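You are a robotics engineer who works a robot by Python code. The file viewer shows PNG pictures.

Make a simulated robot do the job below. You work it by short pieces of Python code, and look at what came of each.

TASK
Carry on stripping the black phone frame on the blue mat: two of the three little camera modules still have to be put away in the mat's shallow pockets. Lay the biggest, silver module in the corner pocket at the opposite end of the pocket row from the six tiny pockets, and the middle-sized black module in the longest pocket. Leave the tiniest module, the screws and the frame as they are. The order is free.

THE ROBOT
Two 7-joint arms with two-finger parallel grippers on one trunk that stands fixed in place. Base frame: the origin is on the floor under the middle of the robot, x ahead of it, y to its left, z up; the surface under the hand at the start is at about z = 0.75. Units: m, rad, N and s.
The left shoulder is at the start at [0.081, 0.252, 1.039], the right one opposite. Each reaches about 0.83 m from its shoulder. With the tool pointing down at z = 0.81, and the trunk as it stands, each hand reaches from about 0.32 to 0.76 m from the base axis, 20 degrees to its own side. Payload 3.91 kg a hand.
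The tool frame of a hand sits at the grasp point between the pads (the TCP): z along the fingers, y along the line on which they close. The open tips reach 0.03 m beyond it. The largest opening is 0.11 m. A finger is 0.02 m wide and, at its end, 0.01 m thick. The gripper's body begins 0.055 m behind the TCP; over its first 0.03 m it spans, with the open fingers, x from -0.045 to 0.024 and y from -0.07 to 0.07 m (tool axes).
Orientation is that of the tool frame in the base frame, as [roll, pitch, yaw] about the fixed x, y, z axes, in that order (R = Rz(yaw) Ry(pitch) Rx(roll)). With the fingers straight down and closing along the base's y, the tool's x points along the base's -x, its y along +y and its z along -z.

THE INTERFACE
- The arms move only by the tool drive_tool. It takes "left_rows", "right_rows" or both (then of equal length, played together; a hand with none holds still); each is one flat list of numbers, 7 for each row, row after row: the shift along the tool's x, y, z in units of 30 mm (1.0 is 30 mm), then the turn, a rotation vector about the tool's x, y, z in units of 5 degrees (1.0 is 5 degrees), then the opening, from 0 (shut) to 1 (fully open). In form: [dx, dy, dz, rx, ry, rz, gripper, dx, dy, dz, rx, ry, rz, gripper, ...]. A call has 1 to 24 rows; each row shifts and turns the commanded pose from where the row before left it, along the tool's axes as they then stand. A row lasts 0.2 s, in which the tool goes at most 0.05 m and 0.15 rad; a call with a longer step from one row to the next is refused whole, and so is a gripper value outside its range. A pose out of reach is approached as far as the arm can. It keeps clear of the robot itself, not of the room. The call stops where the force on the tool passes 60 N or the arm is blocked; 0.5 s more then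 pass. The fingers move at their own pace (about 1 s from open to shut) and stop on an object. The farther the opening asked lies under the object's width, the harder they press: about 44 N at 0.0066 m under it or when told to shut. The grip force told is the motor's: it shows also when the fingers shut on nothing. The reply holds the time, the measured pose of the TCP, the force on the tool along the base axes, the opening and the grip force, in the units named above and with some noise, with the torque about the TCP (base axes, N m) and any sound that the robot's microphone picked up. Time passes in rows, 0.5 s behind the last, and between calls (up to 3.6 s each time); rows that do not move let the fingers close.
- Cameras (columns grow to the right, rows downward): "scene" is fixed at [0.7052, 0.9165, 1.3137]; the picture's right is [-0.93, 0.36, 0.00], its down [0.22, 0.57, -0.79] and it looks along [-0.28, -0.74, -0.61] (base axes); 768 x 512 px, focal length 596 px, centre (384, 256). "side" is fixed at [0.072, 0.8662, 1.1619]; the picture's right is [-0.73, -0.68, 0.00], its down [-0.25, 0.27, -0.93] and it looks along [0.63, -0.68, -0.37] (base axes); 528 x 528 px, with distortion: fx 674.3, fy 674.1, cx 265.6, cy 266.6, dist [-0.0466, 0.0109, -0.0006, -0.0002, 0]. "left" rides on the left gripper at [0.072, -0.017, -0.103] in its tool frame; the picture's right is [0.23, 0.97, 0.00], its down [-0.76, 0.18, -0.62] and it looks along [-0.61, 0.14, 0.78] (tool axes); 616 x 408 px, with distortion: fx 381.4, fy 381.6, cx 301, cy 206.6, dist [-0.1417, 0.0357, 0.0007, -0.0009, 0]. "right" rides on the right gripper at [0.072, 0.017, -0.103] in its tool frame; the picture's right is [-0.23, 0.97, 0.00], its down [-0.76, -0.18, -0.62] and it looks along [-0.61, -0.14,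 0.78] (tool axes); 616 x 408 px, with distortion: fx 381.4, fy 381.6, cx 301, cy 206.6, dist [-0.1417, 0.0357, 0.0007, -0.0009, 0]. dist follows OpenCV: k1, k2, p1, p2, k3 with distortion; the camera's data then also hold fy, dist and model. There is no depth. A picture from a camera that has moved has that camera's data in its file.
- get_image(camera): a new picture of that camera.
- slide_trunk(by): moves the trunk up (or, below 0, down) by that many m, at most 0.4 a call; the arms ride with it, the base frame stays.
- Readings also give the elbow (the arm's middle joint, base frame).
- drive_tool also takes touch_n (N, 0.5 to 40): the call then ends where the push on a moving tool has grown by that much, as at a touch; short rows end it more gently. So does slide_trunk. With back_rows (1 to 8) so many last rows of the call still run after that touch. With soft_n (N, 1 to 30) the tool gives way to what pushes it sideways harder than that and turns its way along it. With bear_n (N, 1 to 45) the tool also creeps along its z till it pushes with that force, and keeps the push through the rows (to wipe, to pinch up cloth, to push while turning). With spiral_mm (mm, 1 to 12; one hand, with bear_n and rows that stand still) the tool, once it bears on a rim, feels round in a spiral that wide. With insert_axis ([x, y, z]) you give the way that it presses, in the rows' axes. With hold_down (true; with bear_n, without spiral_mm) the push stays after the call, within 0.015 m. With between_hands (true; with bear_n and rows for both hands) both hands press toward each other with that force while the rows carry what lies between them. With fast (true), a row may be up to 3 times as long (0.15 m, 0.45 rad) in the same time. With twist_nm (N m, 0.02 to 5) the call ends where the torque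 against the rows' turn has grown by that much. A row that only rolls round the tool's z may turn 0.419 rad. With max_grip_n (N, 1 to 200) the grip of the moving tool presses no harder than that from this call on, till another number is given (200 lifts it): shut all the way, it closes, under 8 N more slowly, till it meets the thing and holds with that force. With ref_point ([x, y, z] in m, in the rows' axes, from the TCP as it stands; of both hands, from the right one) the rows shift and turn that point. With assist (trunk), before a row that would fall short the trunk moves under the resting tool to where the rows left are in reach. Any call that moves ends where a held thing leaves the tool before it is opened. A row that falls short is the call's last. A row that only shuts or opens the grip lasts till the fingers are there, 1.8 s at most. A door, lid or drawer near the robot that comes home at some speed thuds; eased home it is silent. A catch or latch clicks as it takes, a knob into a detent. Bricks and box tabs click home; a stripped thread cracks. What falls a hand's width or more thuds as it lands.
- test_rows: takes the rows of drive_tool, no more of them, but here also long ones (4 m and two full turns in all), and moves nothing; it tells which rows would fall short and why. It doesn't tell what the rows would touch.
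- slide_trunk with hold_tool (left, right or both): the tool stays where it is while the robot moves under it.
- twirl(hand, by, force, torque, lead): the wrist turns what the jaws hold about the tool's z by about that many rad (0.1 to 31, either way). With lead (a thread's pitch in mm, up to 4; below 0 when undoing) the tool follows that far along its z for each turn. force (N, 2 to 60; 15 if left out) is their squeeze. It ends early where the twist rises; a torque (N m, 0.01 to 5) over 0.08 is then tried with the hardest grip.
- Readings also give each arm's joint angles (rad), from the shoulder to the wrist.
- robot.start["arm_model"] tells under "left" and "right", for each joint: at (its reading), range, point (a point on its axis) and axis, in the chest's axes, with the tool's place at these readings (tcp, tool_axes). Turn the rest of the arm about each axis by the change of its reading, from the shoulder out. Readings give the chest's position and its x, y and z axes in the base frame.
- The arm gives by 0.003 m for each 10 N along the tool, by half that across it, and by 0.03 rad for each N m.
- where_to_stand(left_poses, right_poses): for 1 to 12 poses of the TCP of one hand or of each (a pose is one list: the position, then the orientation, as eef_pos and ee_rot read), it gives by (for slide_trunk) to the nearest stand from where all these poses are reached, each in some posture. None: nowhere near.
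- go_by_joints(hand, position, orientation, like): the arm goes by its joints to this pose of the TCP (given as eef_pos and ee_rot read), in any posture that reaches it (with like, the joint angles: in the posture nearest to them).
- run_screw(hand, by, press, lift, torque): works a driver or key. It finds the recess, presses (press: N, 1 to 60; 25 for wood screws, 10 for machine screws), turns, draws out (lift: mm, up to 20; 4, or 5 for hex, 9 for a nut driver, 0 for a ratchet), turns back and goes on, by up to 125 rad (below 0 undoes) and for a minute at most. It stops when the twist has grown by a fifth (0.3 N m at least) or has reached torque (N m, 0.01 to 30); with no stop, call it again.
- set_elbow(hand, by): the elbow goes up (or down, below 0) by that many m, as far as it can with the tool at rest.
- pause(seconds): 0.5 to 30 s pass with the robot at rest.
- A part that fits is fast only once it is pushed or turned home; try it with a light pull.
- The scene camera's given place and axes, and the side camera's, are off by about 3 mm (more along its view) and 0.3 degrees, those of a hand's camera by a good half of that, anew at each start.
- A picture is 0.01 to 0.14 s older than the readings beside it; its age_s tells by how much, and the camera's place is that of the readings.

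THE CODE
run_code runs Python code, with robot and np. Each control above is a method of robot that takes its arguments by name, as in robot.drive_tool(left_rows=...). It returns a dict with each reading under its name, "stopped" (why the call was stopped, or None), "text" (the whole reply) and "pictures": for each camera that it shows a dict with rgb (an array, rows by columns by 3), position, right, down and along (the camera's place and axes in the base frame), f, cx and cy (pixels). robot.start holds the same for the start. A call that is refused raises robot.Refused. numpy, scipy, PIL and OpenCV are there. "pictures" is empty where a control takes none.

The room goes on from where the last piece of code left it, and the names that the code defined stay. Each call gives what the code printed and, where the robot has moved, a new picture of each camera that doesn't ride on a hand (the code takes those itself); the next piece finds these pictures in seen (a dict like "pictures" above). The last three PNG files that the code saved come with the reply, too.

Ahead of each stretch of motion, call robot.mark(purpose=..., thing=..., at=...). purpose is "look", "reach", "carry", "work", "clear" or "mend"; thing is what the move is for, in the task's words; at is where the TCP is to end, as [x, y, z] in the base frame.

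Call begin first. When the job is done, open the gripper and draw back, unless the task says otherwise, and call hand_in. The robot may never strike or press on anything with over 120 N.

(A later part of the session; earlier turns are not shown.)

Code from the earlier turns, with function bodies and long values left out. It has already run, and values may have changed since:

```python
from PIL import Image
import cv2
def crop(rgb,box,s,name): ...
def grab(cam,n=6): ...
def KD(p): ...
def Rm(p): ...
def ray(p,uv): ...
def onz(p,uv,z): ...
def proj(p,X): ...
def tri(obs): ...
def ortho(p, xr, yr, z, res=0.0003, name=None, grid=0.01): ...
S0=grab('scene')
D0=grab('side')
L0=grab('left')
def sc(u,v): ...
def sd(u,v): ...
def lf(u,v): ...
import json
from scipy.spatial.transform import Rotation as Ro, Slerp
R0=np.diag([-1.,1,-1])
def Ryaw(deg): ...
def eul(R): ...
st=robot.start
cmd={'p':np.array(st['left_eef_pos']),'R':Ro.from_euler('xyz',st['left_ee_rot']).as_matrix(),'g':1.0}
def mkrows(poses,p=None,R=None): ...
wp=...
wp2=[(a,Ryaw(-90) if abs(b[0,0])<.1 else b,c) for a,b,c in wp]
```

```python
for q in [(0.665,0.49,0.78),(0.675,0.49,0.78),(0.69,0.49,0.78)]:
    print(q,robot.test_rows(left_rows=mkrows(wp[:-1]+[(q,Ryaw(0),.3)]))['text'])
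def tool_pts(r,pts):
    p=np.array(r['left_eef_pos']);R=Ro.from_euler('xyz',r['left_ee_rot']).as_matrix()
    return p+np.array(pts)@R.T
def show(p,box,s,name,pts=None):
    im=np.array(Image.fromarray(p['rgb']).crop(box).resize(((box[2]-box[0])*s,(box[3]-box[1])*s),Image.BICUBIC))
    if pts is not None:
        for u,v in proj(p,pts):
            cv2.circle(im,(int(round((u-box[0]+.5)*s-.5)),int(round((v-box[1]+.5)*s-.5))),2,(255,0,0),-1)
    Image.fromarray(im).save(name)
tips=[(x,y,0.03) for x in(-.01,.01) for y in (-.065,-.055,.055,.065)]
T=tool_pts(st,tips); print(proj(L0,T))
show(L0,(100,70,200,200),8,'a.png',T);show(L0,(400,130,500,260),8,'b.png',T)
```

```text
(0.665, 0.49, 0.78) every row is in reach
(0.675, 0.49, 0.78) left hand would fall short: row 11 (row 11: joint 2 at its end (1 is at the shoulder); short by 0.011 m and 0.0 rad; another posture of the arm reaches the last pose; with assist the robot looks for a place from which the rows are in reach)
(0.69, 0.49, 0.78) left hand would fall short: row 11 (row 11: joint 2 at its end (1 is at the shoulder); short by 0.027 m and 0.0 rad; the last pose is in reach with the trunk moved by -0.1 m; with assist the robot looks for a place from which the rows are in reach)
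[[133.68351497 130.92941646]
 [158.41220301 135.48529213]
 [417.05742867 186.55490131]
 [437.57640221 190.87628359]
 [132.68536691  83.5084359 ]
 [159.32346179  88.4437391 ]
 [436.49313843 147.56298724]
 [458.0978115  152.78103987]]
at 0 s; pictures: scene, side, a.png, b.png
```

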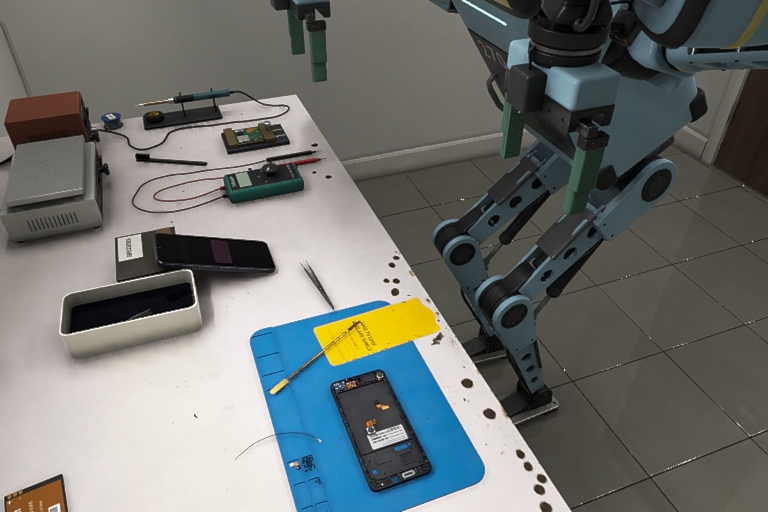

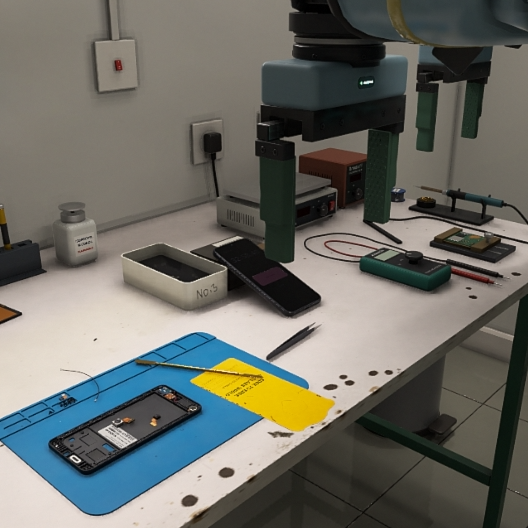

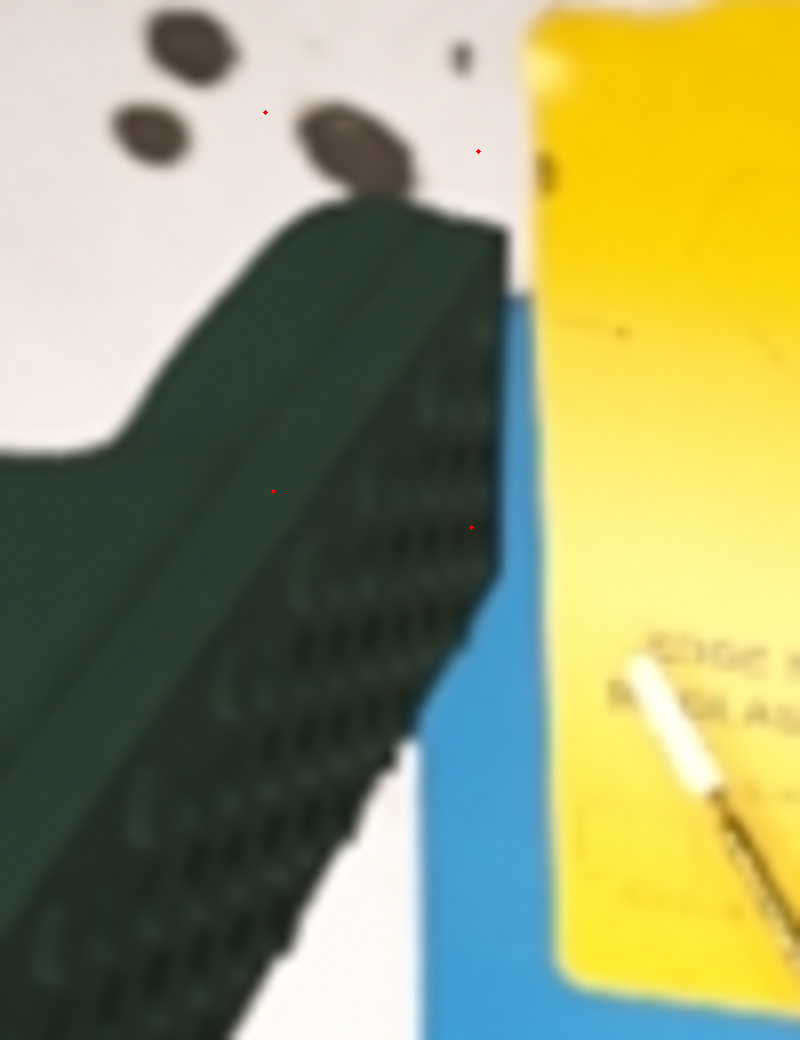

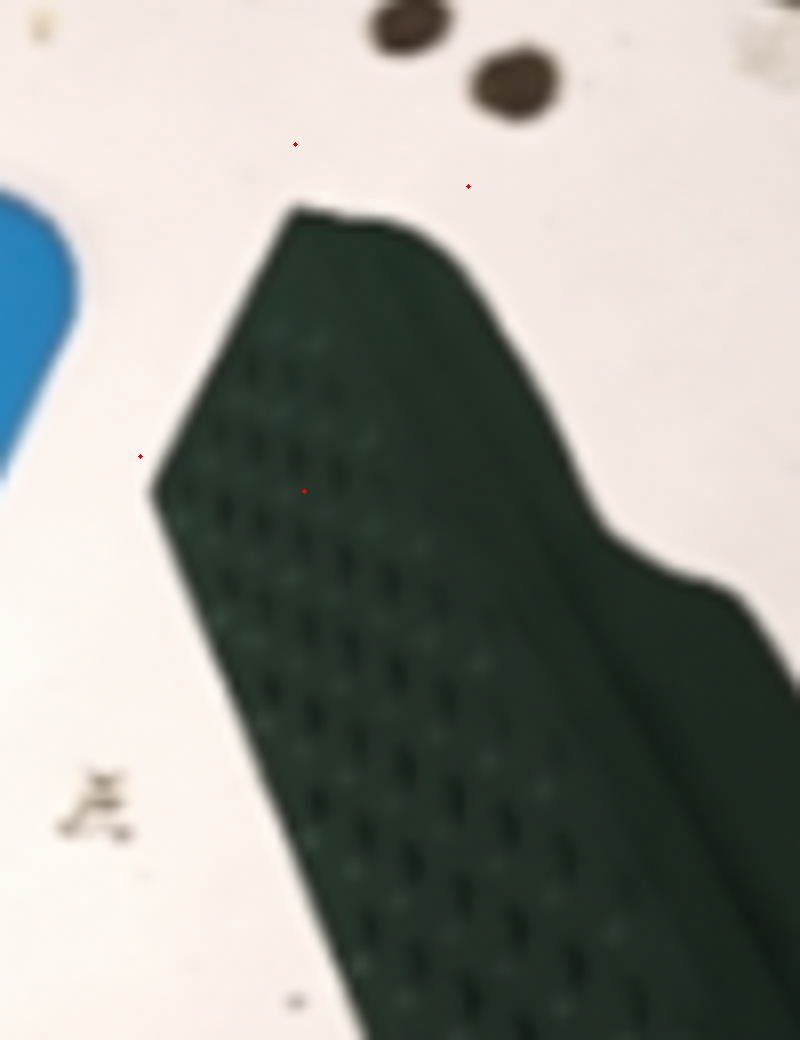

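```python
def prof(n):
    v=np.ones(n); k=min(3,n//3)
    for i in range(k): v[i]=v[-1-i]=(i+1)/(k+1)
    return np.cumsum(v)/v.sum()
def seg(p0,Ra,g0,p1,Rb,g1,n,ease=True):
    s=prof(n) if ease else np.arange(1,n+1)/n
    sl=Slerp([0,1],Ro.from_matrix([Ra,Rb]))
    return [(np.array(p0)+(np.array(p1)-np.array(p0))*t,sl(min(t,1.)).as_matrix(),g0+(g1-g0)*t) for t in s]
log=[]
def play(poses,**kw):
    r=robot.drive_tool(left_rows=mkrows(poses),**kw)
    cmd['p']=np.array(poses[-1][0],float);cmd['R']=poses[-1][1];cmd['g']=poses[-1][2]
    log.append(r)
    print('stopped:',r['stopped'],'| t',r['t'],'pos',r['left_eef_pos'],'rot',r['left_ee_rot'],'F',r['left_force'],'Tq',r['left_wrist_torque'],'w',r['left_gripper_width'],'gf',r['left_grasp_force'])
    return r
robot.mark(purpose='reach',thing='silver camera module',at=[0.577,0.54,0.787])
r=play(seg(cmd['p'],cmd['R'],1.0,(0.577,0.540,0.825),Ryaw(90),0.2,15))
print(r['text'])
r1=r;L1=grab('left',8)
Image.fromarray(L1['rgb']).resize((1232,816),Image.BICUBIC).save('a.png')
ortho(L1,(0.53,0.61),(0.465,0.575),0.757,0.0001,'b.png',0.005);
```

```text
stopped: None | t 3.8 pos [0.5763, 0.5396, 0.8244] rot [-3.141, -0.002, -1.568] F [0.6, -0.2, -1.4] Tq [-0.02, 0.01, 0.01] w 0.022 gf 0.0
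t: 3.8
left_eef_pos: [0.5763, 0.5396, 0.8244]
left_ee_rot: [-3.141, -0.002, -1.568]
left_force: [0.6, -0.2, -1.4]
left_wrist_torque: [-0.02, 0.01, 0.01]
left_gripper_width: 0.022
left_grasp_force: 0.0
left_joint angles: [-0.452, 2.318, 0.379, 1.117, 2.309, -1.107, 1.463]
left_elbow: [0.2959, 0.4869, 1.134]
right_eef_pos: [0.4955, 0.0483, 1.0111]
right_ee_rot: [-3.141, 0.0, -3.141]
right_force: [1.0, 0.6, -0.3]
right_wrist_torque: [0.01, 0.0, 0.0]
right_gripper_width: 0.1101
right_grasp_force: 0.0
right_joint angles: [2.349, 0.028, -1.318, 1.347, -1.435, 1.862, -1.778]
right_elbow: [0.4077, -0.2296, 1.1132]
left joints allow a turn about the tool's z of: [4.538, -1.745]
trunk travel left (down, up): [-0.3, 0.214]
chest position: [0.0651, -0.0008, 1.0483]
chest axes: [[0.8328, 0.0, -0.5535], [0.0, 1.0, 0.0], [0.5535, 0.0, 0.8328]]
at 4 s; pictures: scene, side, a.png, b.png
```

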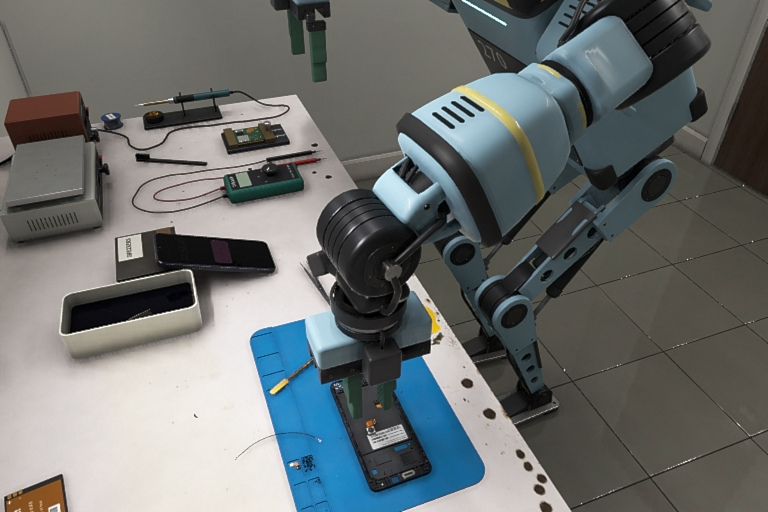

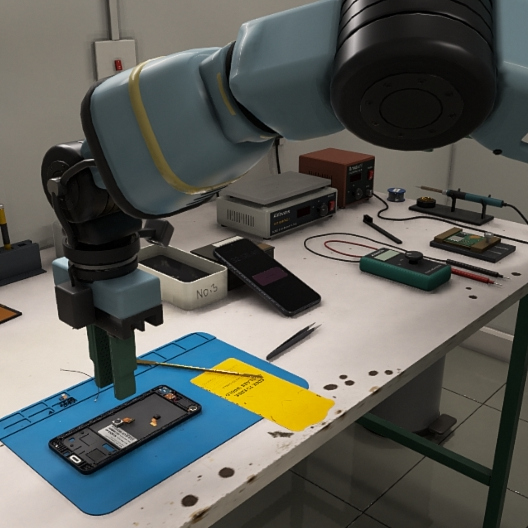

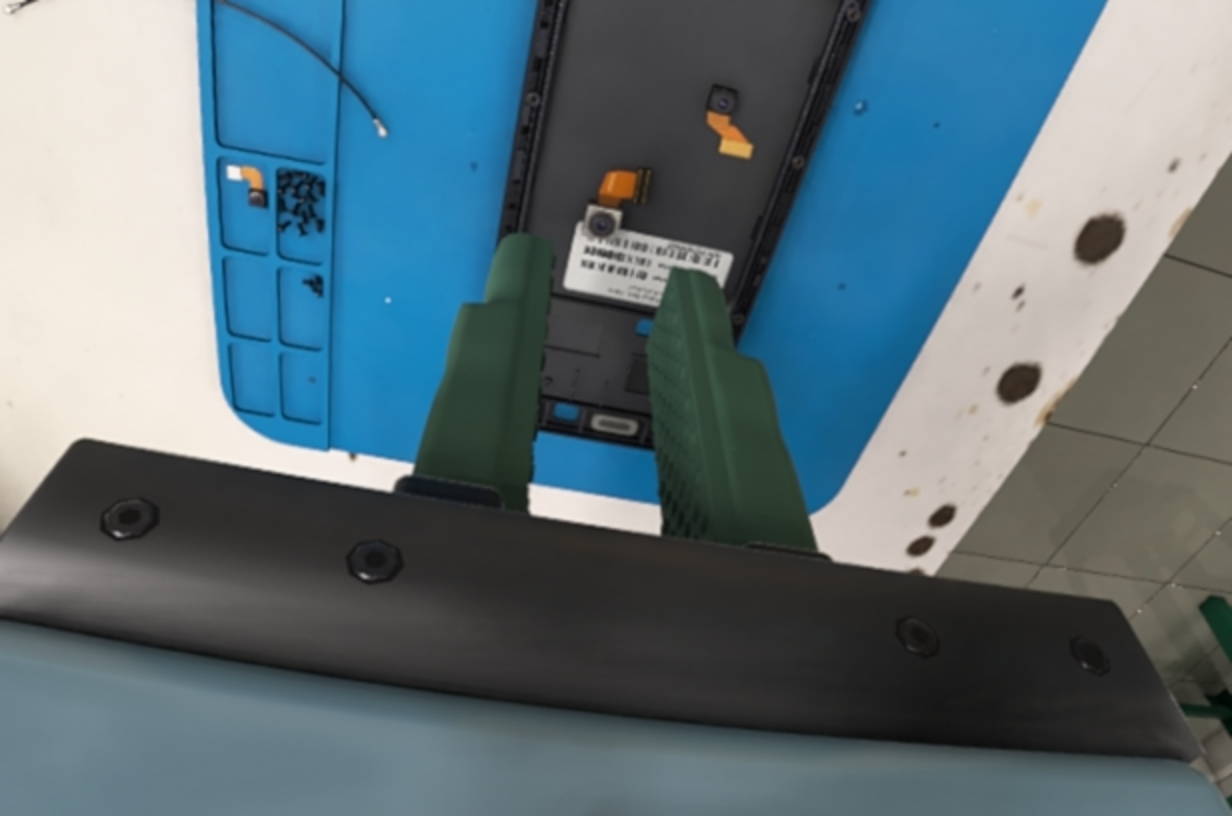

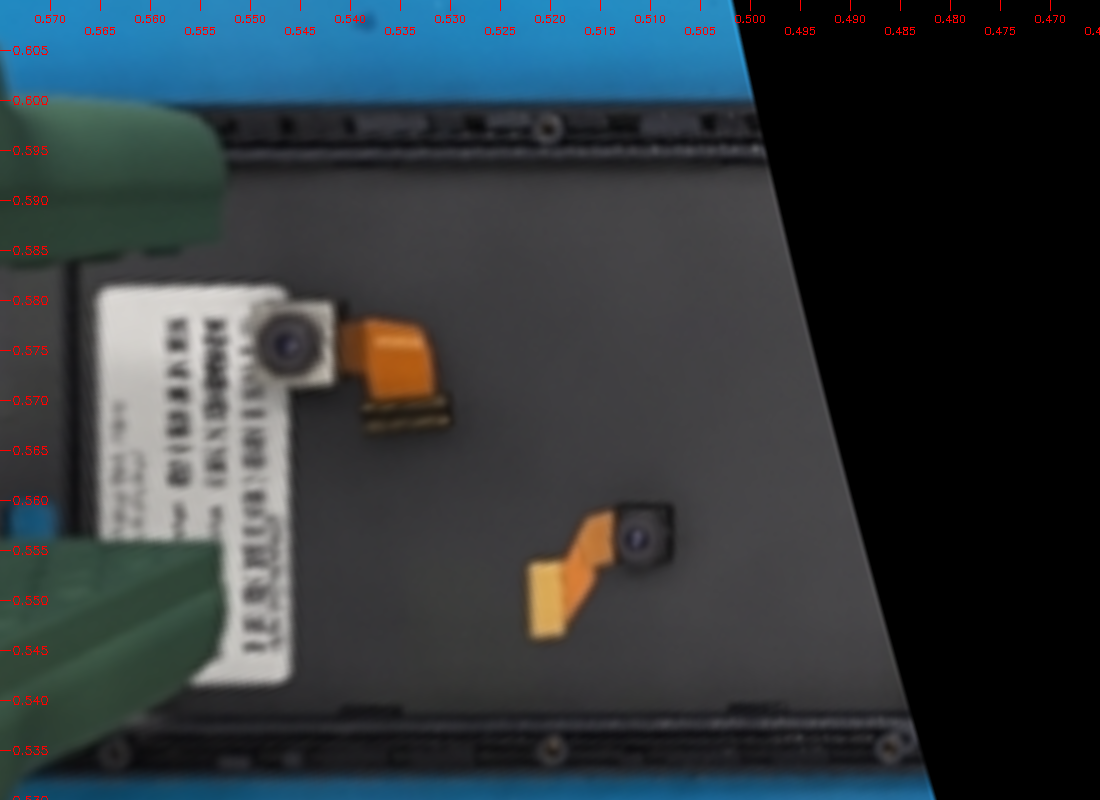

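```python
S1=grab('scene');D1=grab('side')
show(L1,(240,30,400,190),7,'a.png')
show(S1,(330,370,420,450),12,'b.png')
show(D1,(80,355,180,450),11,'c.png')
```

```text
at 4 s; pictures: a.png, b.png, c.png
```

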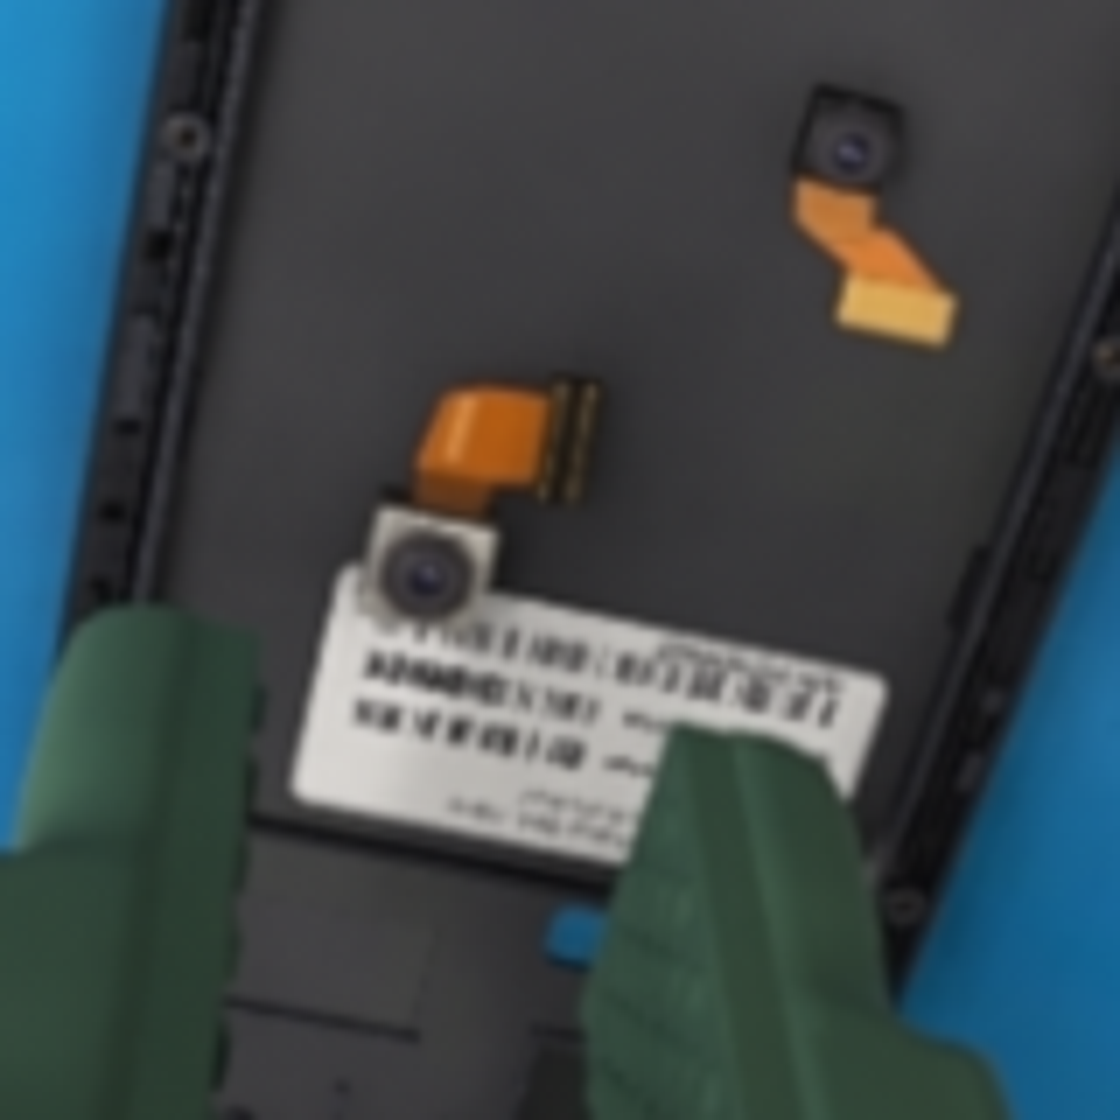

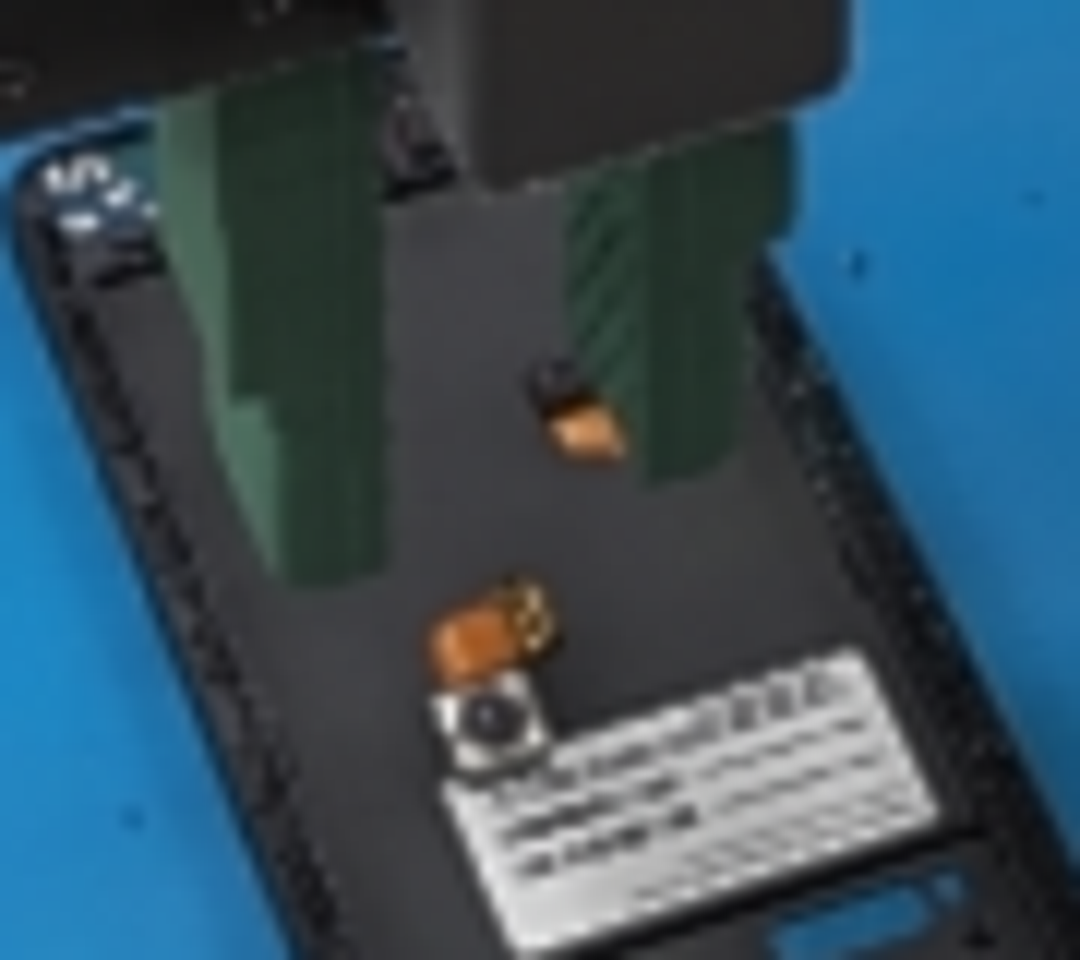

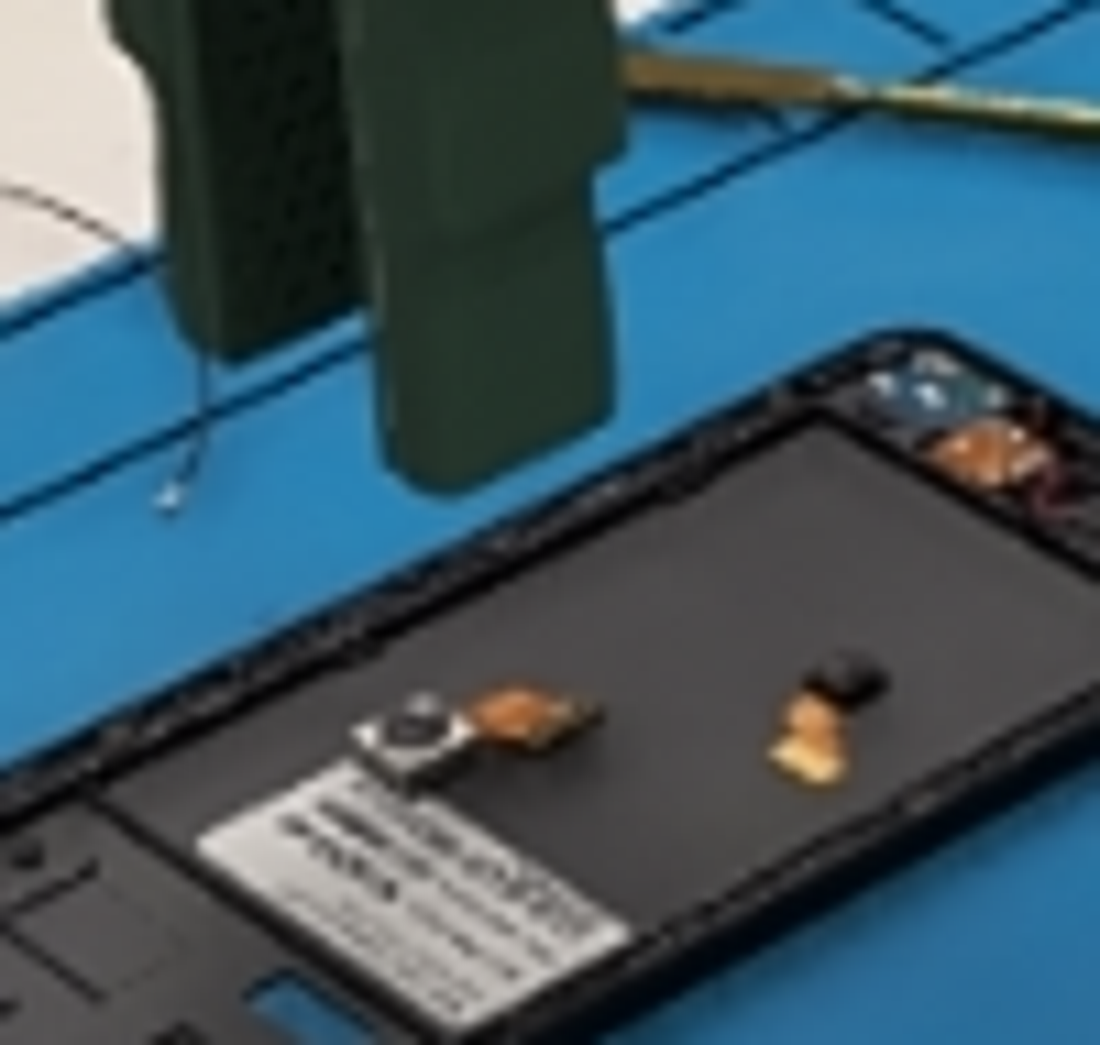

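```python
from scipy.optimize import least_squares
def cent(p,xy,z,rad,dark=True):
    xy=np.array(xy,float)
    for it in range(4):
        res=rad/30
        im=ortho(p,(xy[0]-rad,xy[0]+rad),(xy[1]-rad,xy[1]+rad),z,res,None,0).astype(float).mean(2)
        if dark: im=-im
        bg=np.median(np.r_[im[0],im[-1],im[:,0],im[:,-1]]); m=im-bg; c0=m[15:45,15:45].max()
        mask=(m>0.5*c0).astype(np.uint8); n,lab,stt,ce=cv2.connectedComponentsWithStats(mask)
        k=1+np.argmin(np.linalg.norm(ce[1:]-30,axis=1))
        xy=np.array([xy[0]+rad-ce[k,1]*res,xy[1]+rad-ce[k,0]*res])
    return proj(p,[xy[0],xy[1],z])[0]
views={'L0':(L0,'h',st),'L1':(L1,'h',r1),'S0':(S0,'s',None),'D0':(D0,'d',None),'S1':(S1,'s',None),'D1':(D1,'d',None)}
obs=[] # name, view, uv, sigma
g={'L0':dict(s1=(0.446,0.515),s2=(0.443,0.563),A=(0.4375,0.621),B=(0.4375,0.637),C=(0.466,0.332),D=(0.469,0.305),E=(0.456,0.310),F=(0.448,0.274),G=(0.436,0.2605)),
'S0':dict(s1=(0.4405,0.5085),s2=(0.4378,0.5575),A=(0.4325,0.6165),B=(0.433,0.632),C=(0.46,0.322),D=(0.462,0.294),E=(0.449,0.300),F=(0.441,0.263)),
'D0':dict(s1=(0.4447,0.517),s2=(0.441,0.566),C=(0.465,0.3325),D=(0.468,0.305),E=(0.4545,0.3105),F=(0.447,0.2745),G=(0.4345,0.2605))}
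del g['L0']['C']
g['L1']={k:onz(L1,lf(*uv),0.752)[:2] for k,uv in dict(s1=(1099,238),s2=(1019,383),A=(942,516),B=(920,546)).items()}
for v in g:
    for k,xy in g[v].items():
        obs.append(('T_'+k,v,cent(views[v][0],xy,0.752,0.012),0.25))
# specks on the mat
for k,dark,d in [('M_w',False,{'S0':(0.625,0.579-0.0),'D0':(0.6307,0.5783),'L1':onz(L1,lf(388,300),0.752)[:2]}),
            ('M_d',True,{'S0':(0.5058,0.538),'D0':(0.5117,0.546),'L0':(0.5117,0.5455),'L1':onz(L1,lf(841,287),0.752)[:2]})]:
    for v,xy in d.items():
        if k=='M_w' and v=='S0': xy=(0.625,0.5705)
        obs.append((k,v,cent(views[v][0],xy,0.752,0.004,dark),0.4))
def zc(box,s): return lambda u,v:(box[0]+(u+.5)/s-.5,box[1]+(v+.5)/s-.5)
a=zc((240,30),7);b=zc((330,370),12);c=zc((80,355),11)
obs+=[('lensS','L1',a(426,575),.3),('lensS','S1',b(492,720),.4),('lensS','D1',c(414,724),.4),
('lensB','L1',a(850,151),.3),('lensB','S1',b(556,380),.8),('lensB','D1',c(846,668),.7),
('B_lab1','L1',a(288,800),.5),('B_lab1','S1',b(520,962),.5),('B_lab1','D1',c(190,846),.5),
('B_lab2','L1',a(892,680),.5),('B_lab2','S1',b(860,645),.5),('B_lab2','D1',c(636,933),.5),
('conB','L1',a(896,311),.3),('conB','S0',sc(622,510),.6),('conB','D1',c(806,762),.5),
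('spk','L1',lf(614,424),.4),('spk','S0',sc(713,775),.4),('spk','D0',sd(301,556),.4),('spk','L0',lf(733,414),.4),
('silA','L1',a(378,503),.4),('silA','S1',b(428,692),.6),('silA','D1',c(424,694),.6),
('silB','L1',a(500,526),.4),('silB','S1',b(527,668),.6),('silB','D1',c(474,732),.6)]
a0=zc((100,70),8);b0=zc((400,130),8)
# fingertip corners: view, sx, sy, width, uv
fobs=[('L0',st,1,-1,a0(509,230)),('L0',st,-1,-1,a0(500,575)),('L0',st,1,1,b0(295,204)),('L0',st,-1,1,b0(149,490)),
('L1',r1,1,-1,a(260,630)),('L1',r1,1,1,a(675,722)),('L1',r1,-1,1,a(580,992)),
('S1',r1,-1,-1,b(388,572)),('S1',r1,-1,1,b(645,490)),('D1',r1,-1,-1,c(236,366))]
def corr(p,kind,r,x):
    e={'h':x[0:6],'s':x[6:12],'d':x[12:18]}[kind]; q=dict(p); R=Rm(p)
    q['position']=np.array(p['position'])+R.T@e[:3]*1e-3
    R2=Ro.from_rotvec(e[3:]*1e-3).as_matrix()@R
    q['right'],q['down'],q['along']=R2; return q
def fit():
    global names,X,sol,PT
    names=sorted({o[0] for o in obs}); vs=list(views)
    X0=[tri([(views[v][0],np.array(uv)) for n,v,uv,s in obs if n==k])[0] for k in names]
    nv=len(vs)
    x0=np.r_[np.zeros(18),9,30,752,754,756,np.zeros(6*nv),np.ravel(X0)*1e3]
    def unpack(x):
        C={}
        for i,v in enumerate(vs):
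            p,kind,r=views[v]; xx=x[:18].copy()
            if kind=='h': xx[:6]+=x[23+6*i:29+6*i]
            C[v]=corr(p,kind,r,xx)
        return C,dict(zip(names,x[23+6*nv:].reshape(-1,3)*1e-3))
    def f(x):
        C,Pt=unpack(x); res=[]
        for n,v,uv,s in obs: res+=list((proj(C[v],Pt[n])[0]-uv)/s)
        for v,r,sx,sy,uv in fobs:
            cam=corr(*views[v],x) 
            res+=list((proj(cam,tool_pts(r,[(sx*x[18]*1e-3,sy*r['left_gripper_width']/2,x[19]*1e-3)]))[0]-uv)/0.6)
        res+=list(x[:3]/1.8)+list(x[3:6]/3.)+list(x[6:9]/3.5)+list(x[9:12]/5.)+list(x[12:15]/3.5)+list(x[15:18]/5.)+[(x[18]-9.5)/1,(x[19]-30)/1.]
        res+=list(x[23:23+6*nv]/np.tile([.2,.2,.2,1,1,1],nv))
        for n in names:
            if n[:2] in('T_','M_','B_'): res.append((Pt[n][2]*1e3-x[20+['T_','M_','B_'].index(n[:2])])/0.05)
        return np.array(res)
    sol=least_squares(f,x0,loss='soft_l1',f_scale=2.); X=sol.x; C,PT=unpack(X)
    cov=np.linalg.inv(sol.jac.T@sol.jac); sdv=np.sqrt(np.diag(cov))
    np.set_printoptions(precision=4,suppress=True,linewidth=160)
    print('cost',sol.cost,len(sol.fun)-len(X));print('hand',X[:6].round(1),sdv[:6].round(1));print('scene',X[6:12].round(1),'side',X[12:18].round(1));print('a,tip,zT,zM,zB',X[18:23].round(2),sdv[18:23].round(2))
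    for i,n in enumerate(names):
        if n[:2]!='T_': print(n,PT[n],sdv[23+6*nv+3*i:26+6*nv+3*i].round(2))
    for i,o in enumerate(obs):
        if np.abs(sol.fun[2*i:2*i+2]).max()>2.5: print('big',o[:2],sol.fun[2*i:2*i+2]*o[3])
    print('finger res',(sol.fun[2*len(obs):2*len(obs)+2*len(fobs)]*0.6).round(1))
    return C
C=fit()
```

```text
cost 58.37135890236788 91
hand [-0.8 -2.8 -3.2  0.7 -2.5 -1.5] [0.3 0.6 0.8 1.7 1.7 1.8]
scene [ 1.3  3.3 -0.1  6.5  2.5  2.6] side [ 0.5  1.1  1.   1.6 -1.3  0.8]
a,tip,zT,zM,zB [  9.36  29.85 749.14 751.16 752.89] [0.2  0.9  1.03 1.03 1.05]
B_lab1 [0.5818 0.5639 0.7529] [0.36 0.39 1.05]
B_lab2 [0.541  0.5439 0.7529] [0.37 0.37 1.05]
M_d [0.5093 0.5465 0.7512] [0.37 0.35 1.03]
M_w [0.6271 0.5787 0.7512] [0.38 0.39 1.03]
conB [0.5499 0.5174 0.7537] [0.33 0.33 1.1 ]
lensB [0.5567 0.5074 0.7559] [0.34 0.34 1.19]
lensS [0.5765 0.5419 0.7574] [0.3  0.33 1.06]
silA [0.5808 0.5376 0.7571] [0.33 0.38 1.13]
silB [0.5722 0.5376 0.7566] [0.33 0.37 1.12]
spk [0.5579 0.6043 0.7544] [0.35 0.38 1.05]
finger res [-0.5  1.5 -0.3  1.  -2.3  1.5 -1.9  1.1  4.  -1.6 -0.1 -2.9  1.  -2.3  0.6 -1.  -1.1 -0.4  0.9  0.4]
at 4 s; pictures: none, as the robot has not moved
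```

```python
ortho(C['L1'],(0.53,0.61),(0.485,0.575),0.753,0.00008,'a.png',0.005)
ortho(C['L1'],(0.53,0.61),(0.485,0.575),0.757,0.00008,'b.png',0.005)
T=tool_pts(r1,[(x,y,0.03) for x in(-.0093,.0093) for y in (-.021,-.011,.011,.021)]+[(x,y,z) for x in (.0093,) for y in (-.011,.011) for z in (0.02,0.01,0,-0.01)])
show(C['L1'],(210,100,400,260),6,'c.png',T)
```

```text
at 4 s; pictures: a.png, b.png, c.png
```

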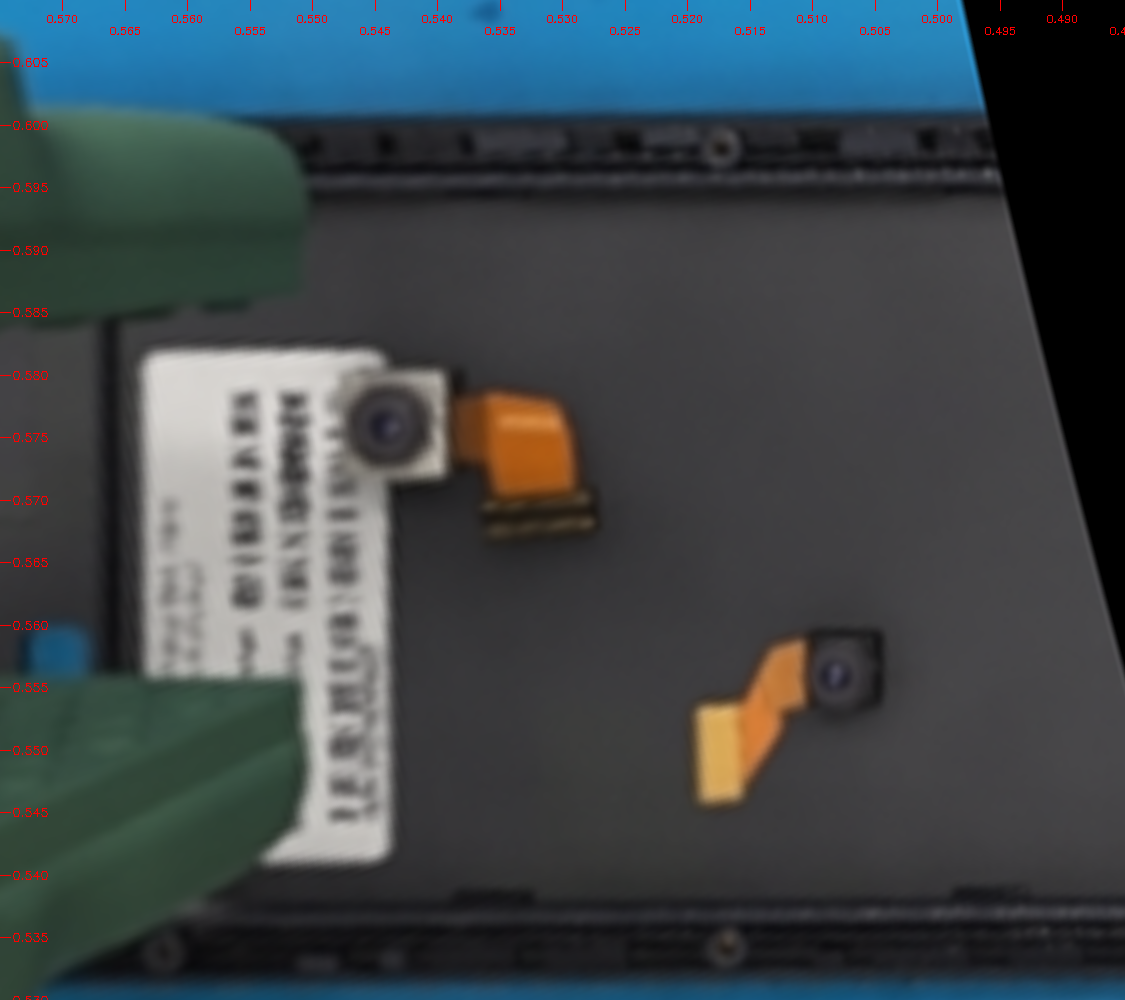

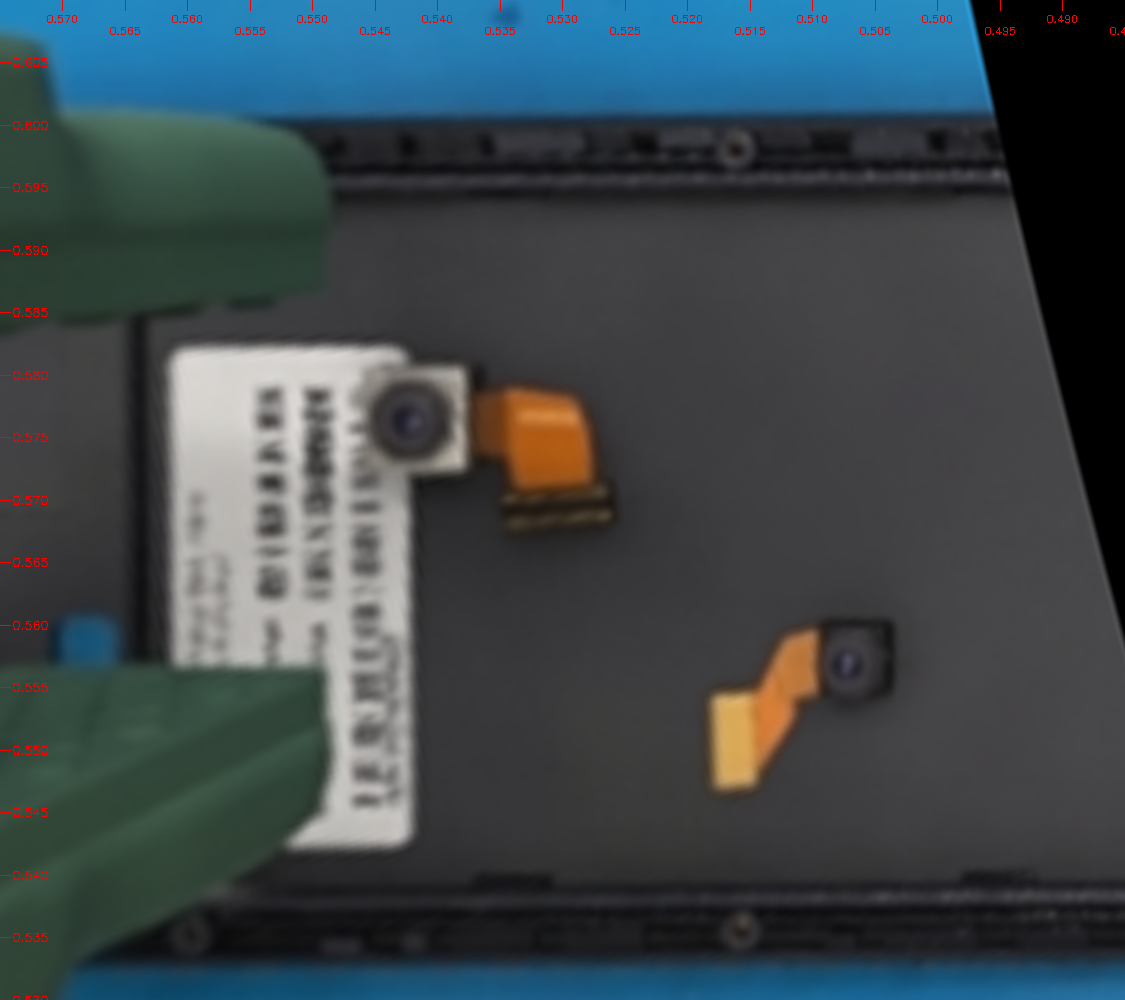

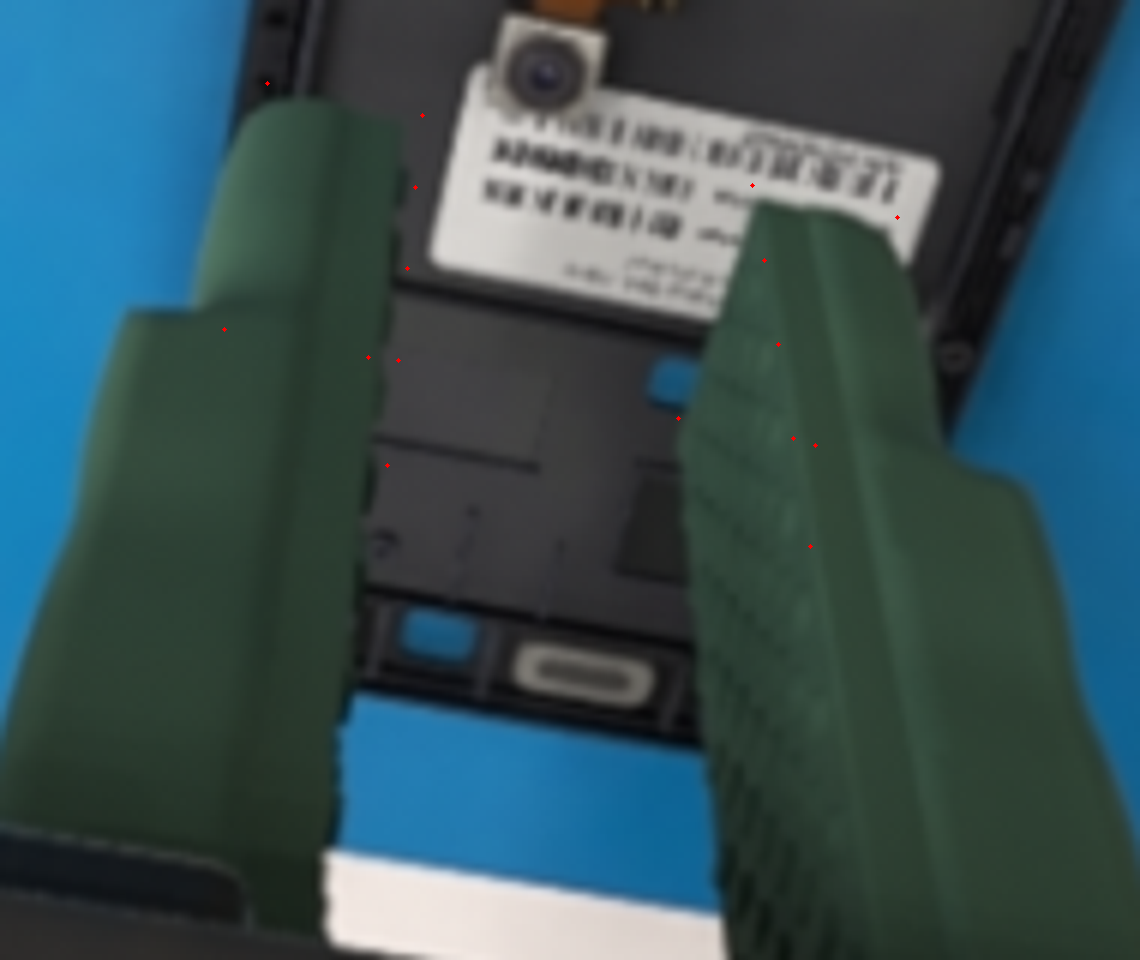

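```python
def Rt(yaw,th): return Ryaw(yaw)@Ro.from_euler('y',-th,degrees=True).as_matrix()
Qt=np.array([0.0095,0,0.03])
def tcp_for(Q,R): return np.array(Q)-R@Qt
def Qof(r): return tool_pts(r,[Qt])[0]
Rp=Rt(90,8)
off=np.array(r1['left_eef_pos'])-cmd['p']; print(off)
tp=tcp_for((0.5765,0.5372,0.7615),Rp); print(tp)
# whole job test
Rl=Rt(0,8);Rb=Rt(-90,6);Rl2=Rt(0,6)
wp=[(tp,Rp,.1),(tcp_for((0.5765,0.5372,0.752),Rp),Rp,.1),(tcp_for((0.5765,0.5372,0.79),Rp),Rp,.1),(tcp_for((0.657,0.37,0.78),Rl),Rl,.1),(tcp_for((0.657,0.37,0.75),Rl),Rl,.1),(tcp_for((0.657,0.37,0.79),Rl),Rl,.1),
(tcp_for((0.557,0.511,0.78),Rb),Rb,.1),(tcp_for((0.557,0.511,0.752),Rb),Rb,.1),(tcp_for((0.557,0.511,0.79),Rb),Rb,.1),(tcp_for((0.657,0.482,0.78),Rl2),Rl2,.1),(tcp_for((0.667,0.482,0.75),Rl2),Rl2,.1)]
t=robot.test_rows(left_rows=mkrows(wp));print(t['text'])
if 'every row' in t['text']:
    robot.mark(purpose='reach',thing='silver camera module',at=tcp_for((0.5765,0.5372,0.7534),Rp).tolist())
    r2=play(seg(cmd['p'],cmd['R'],cmd['g'],tp-off,Rp,0.012/0.11,6))
    L2=grab('left',8);S2=grab('scene');D2=grab('side')
    print(Qof(r2))
    show(L2,(230,40,400,210),7,'a.png');show(S2,(330,370,420,450),12,'b.png');show(D2,(80,355,180,450),11,'c.png')
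```

```text
[-0.0007 -0.0004 -0.0006]
[0.5765 0.5424 0.7925]
every row is in reach
stopped: None | t 5.4 pos [0.5769, 0.5441, 0.7938] rot [-3.141, 0.14, -1.57] F [-0.2, -0.1, -0.9] Tq [0.01, 0.01, 0.0] w 0.0117 gf 0.0
[0.5769 0.5389 0.7628]
at 5 s; pictures: scene, side, a.png, b.png, c.png
```

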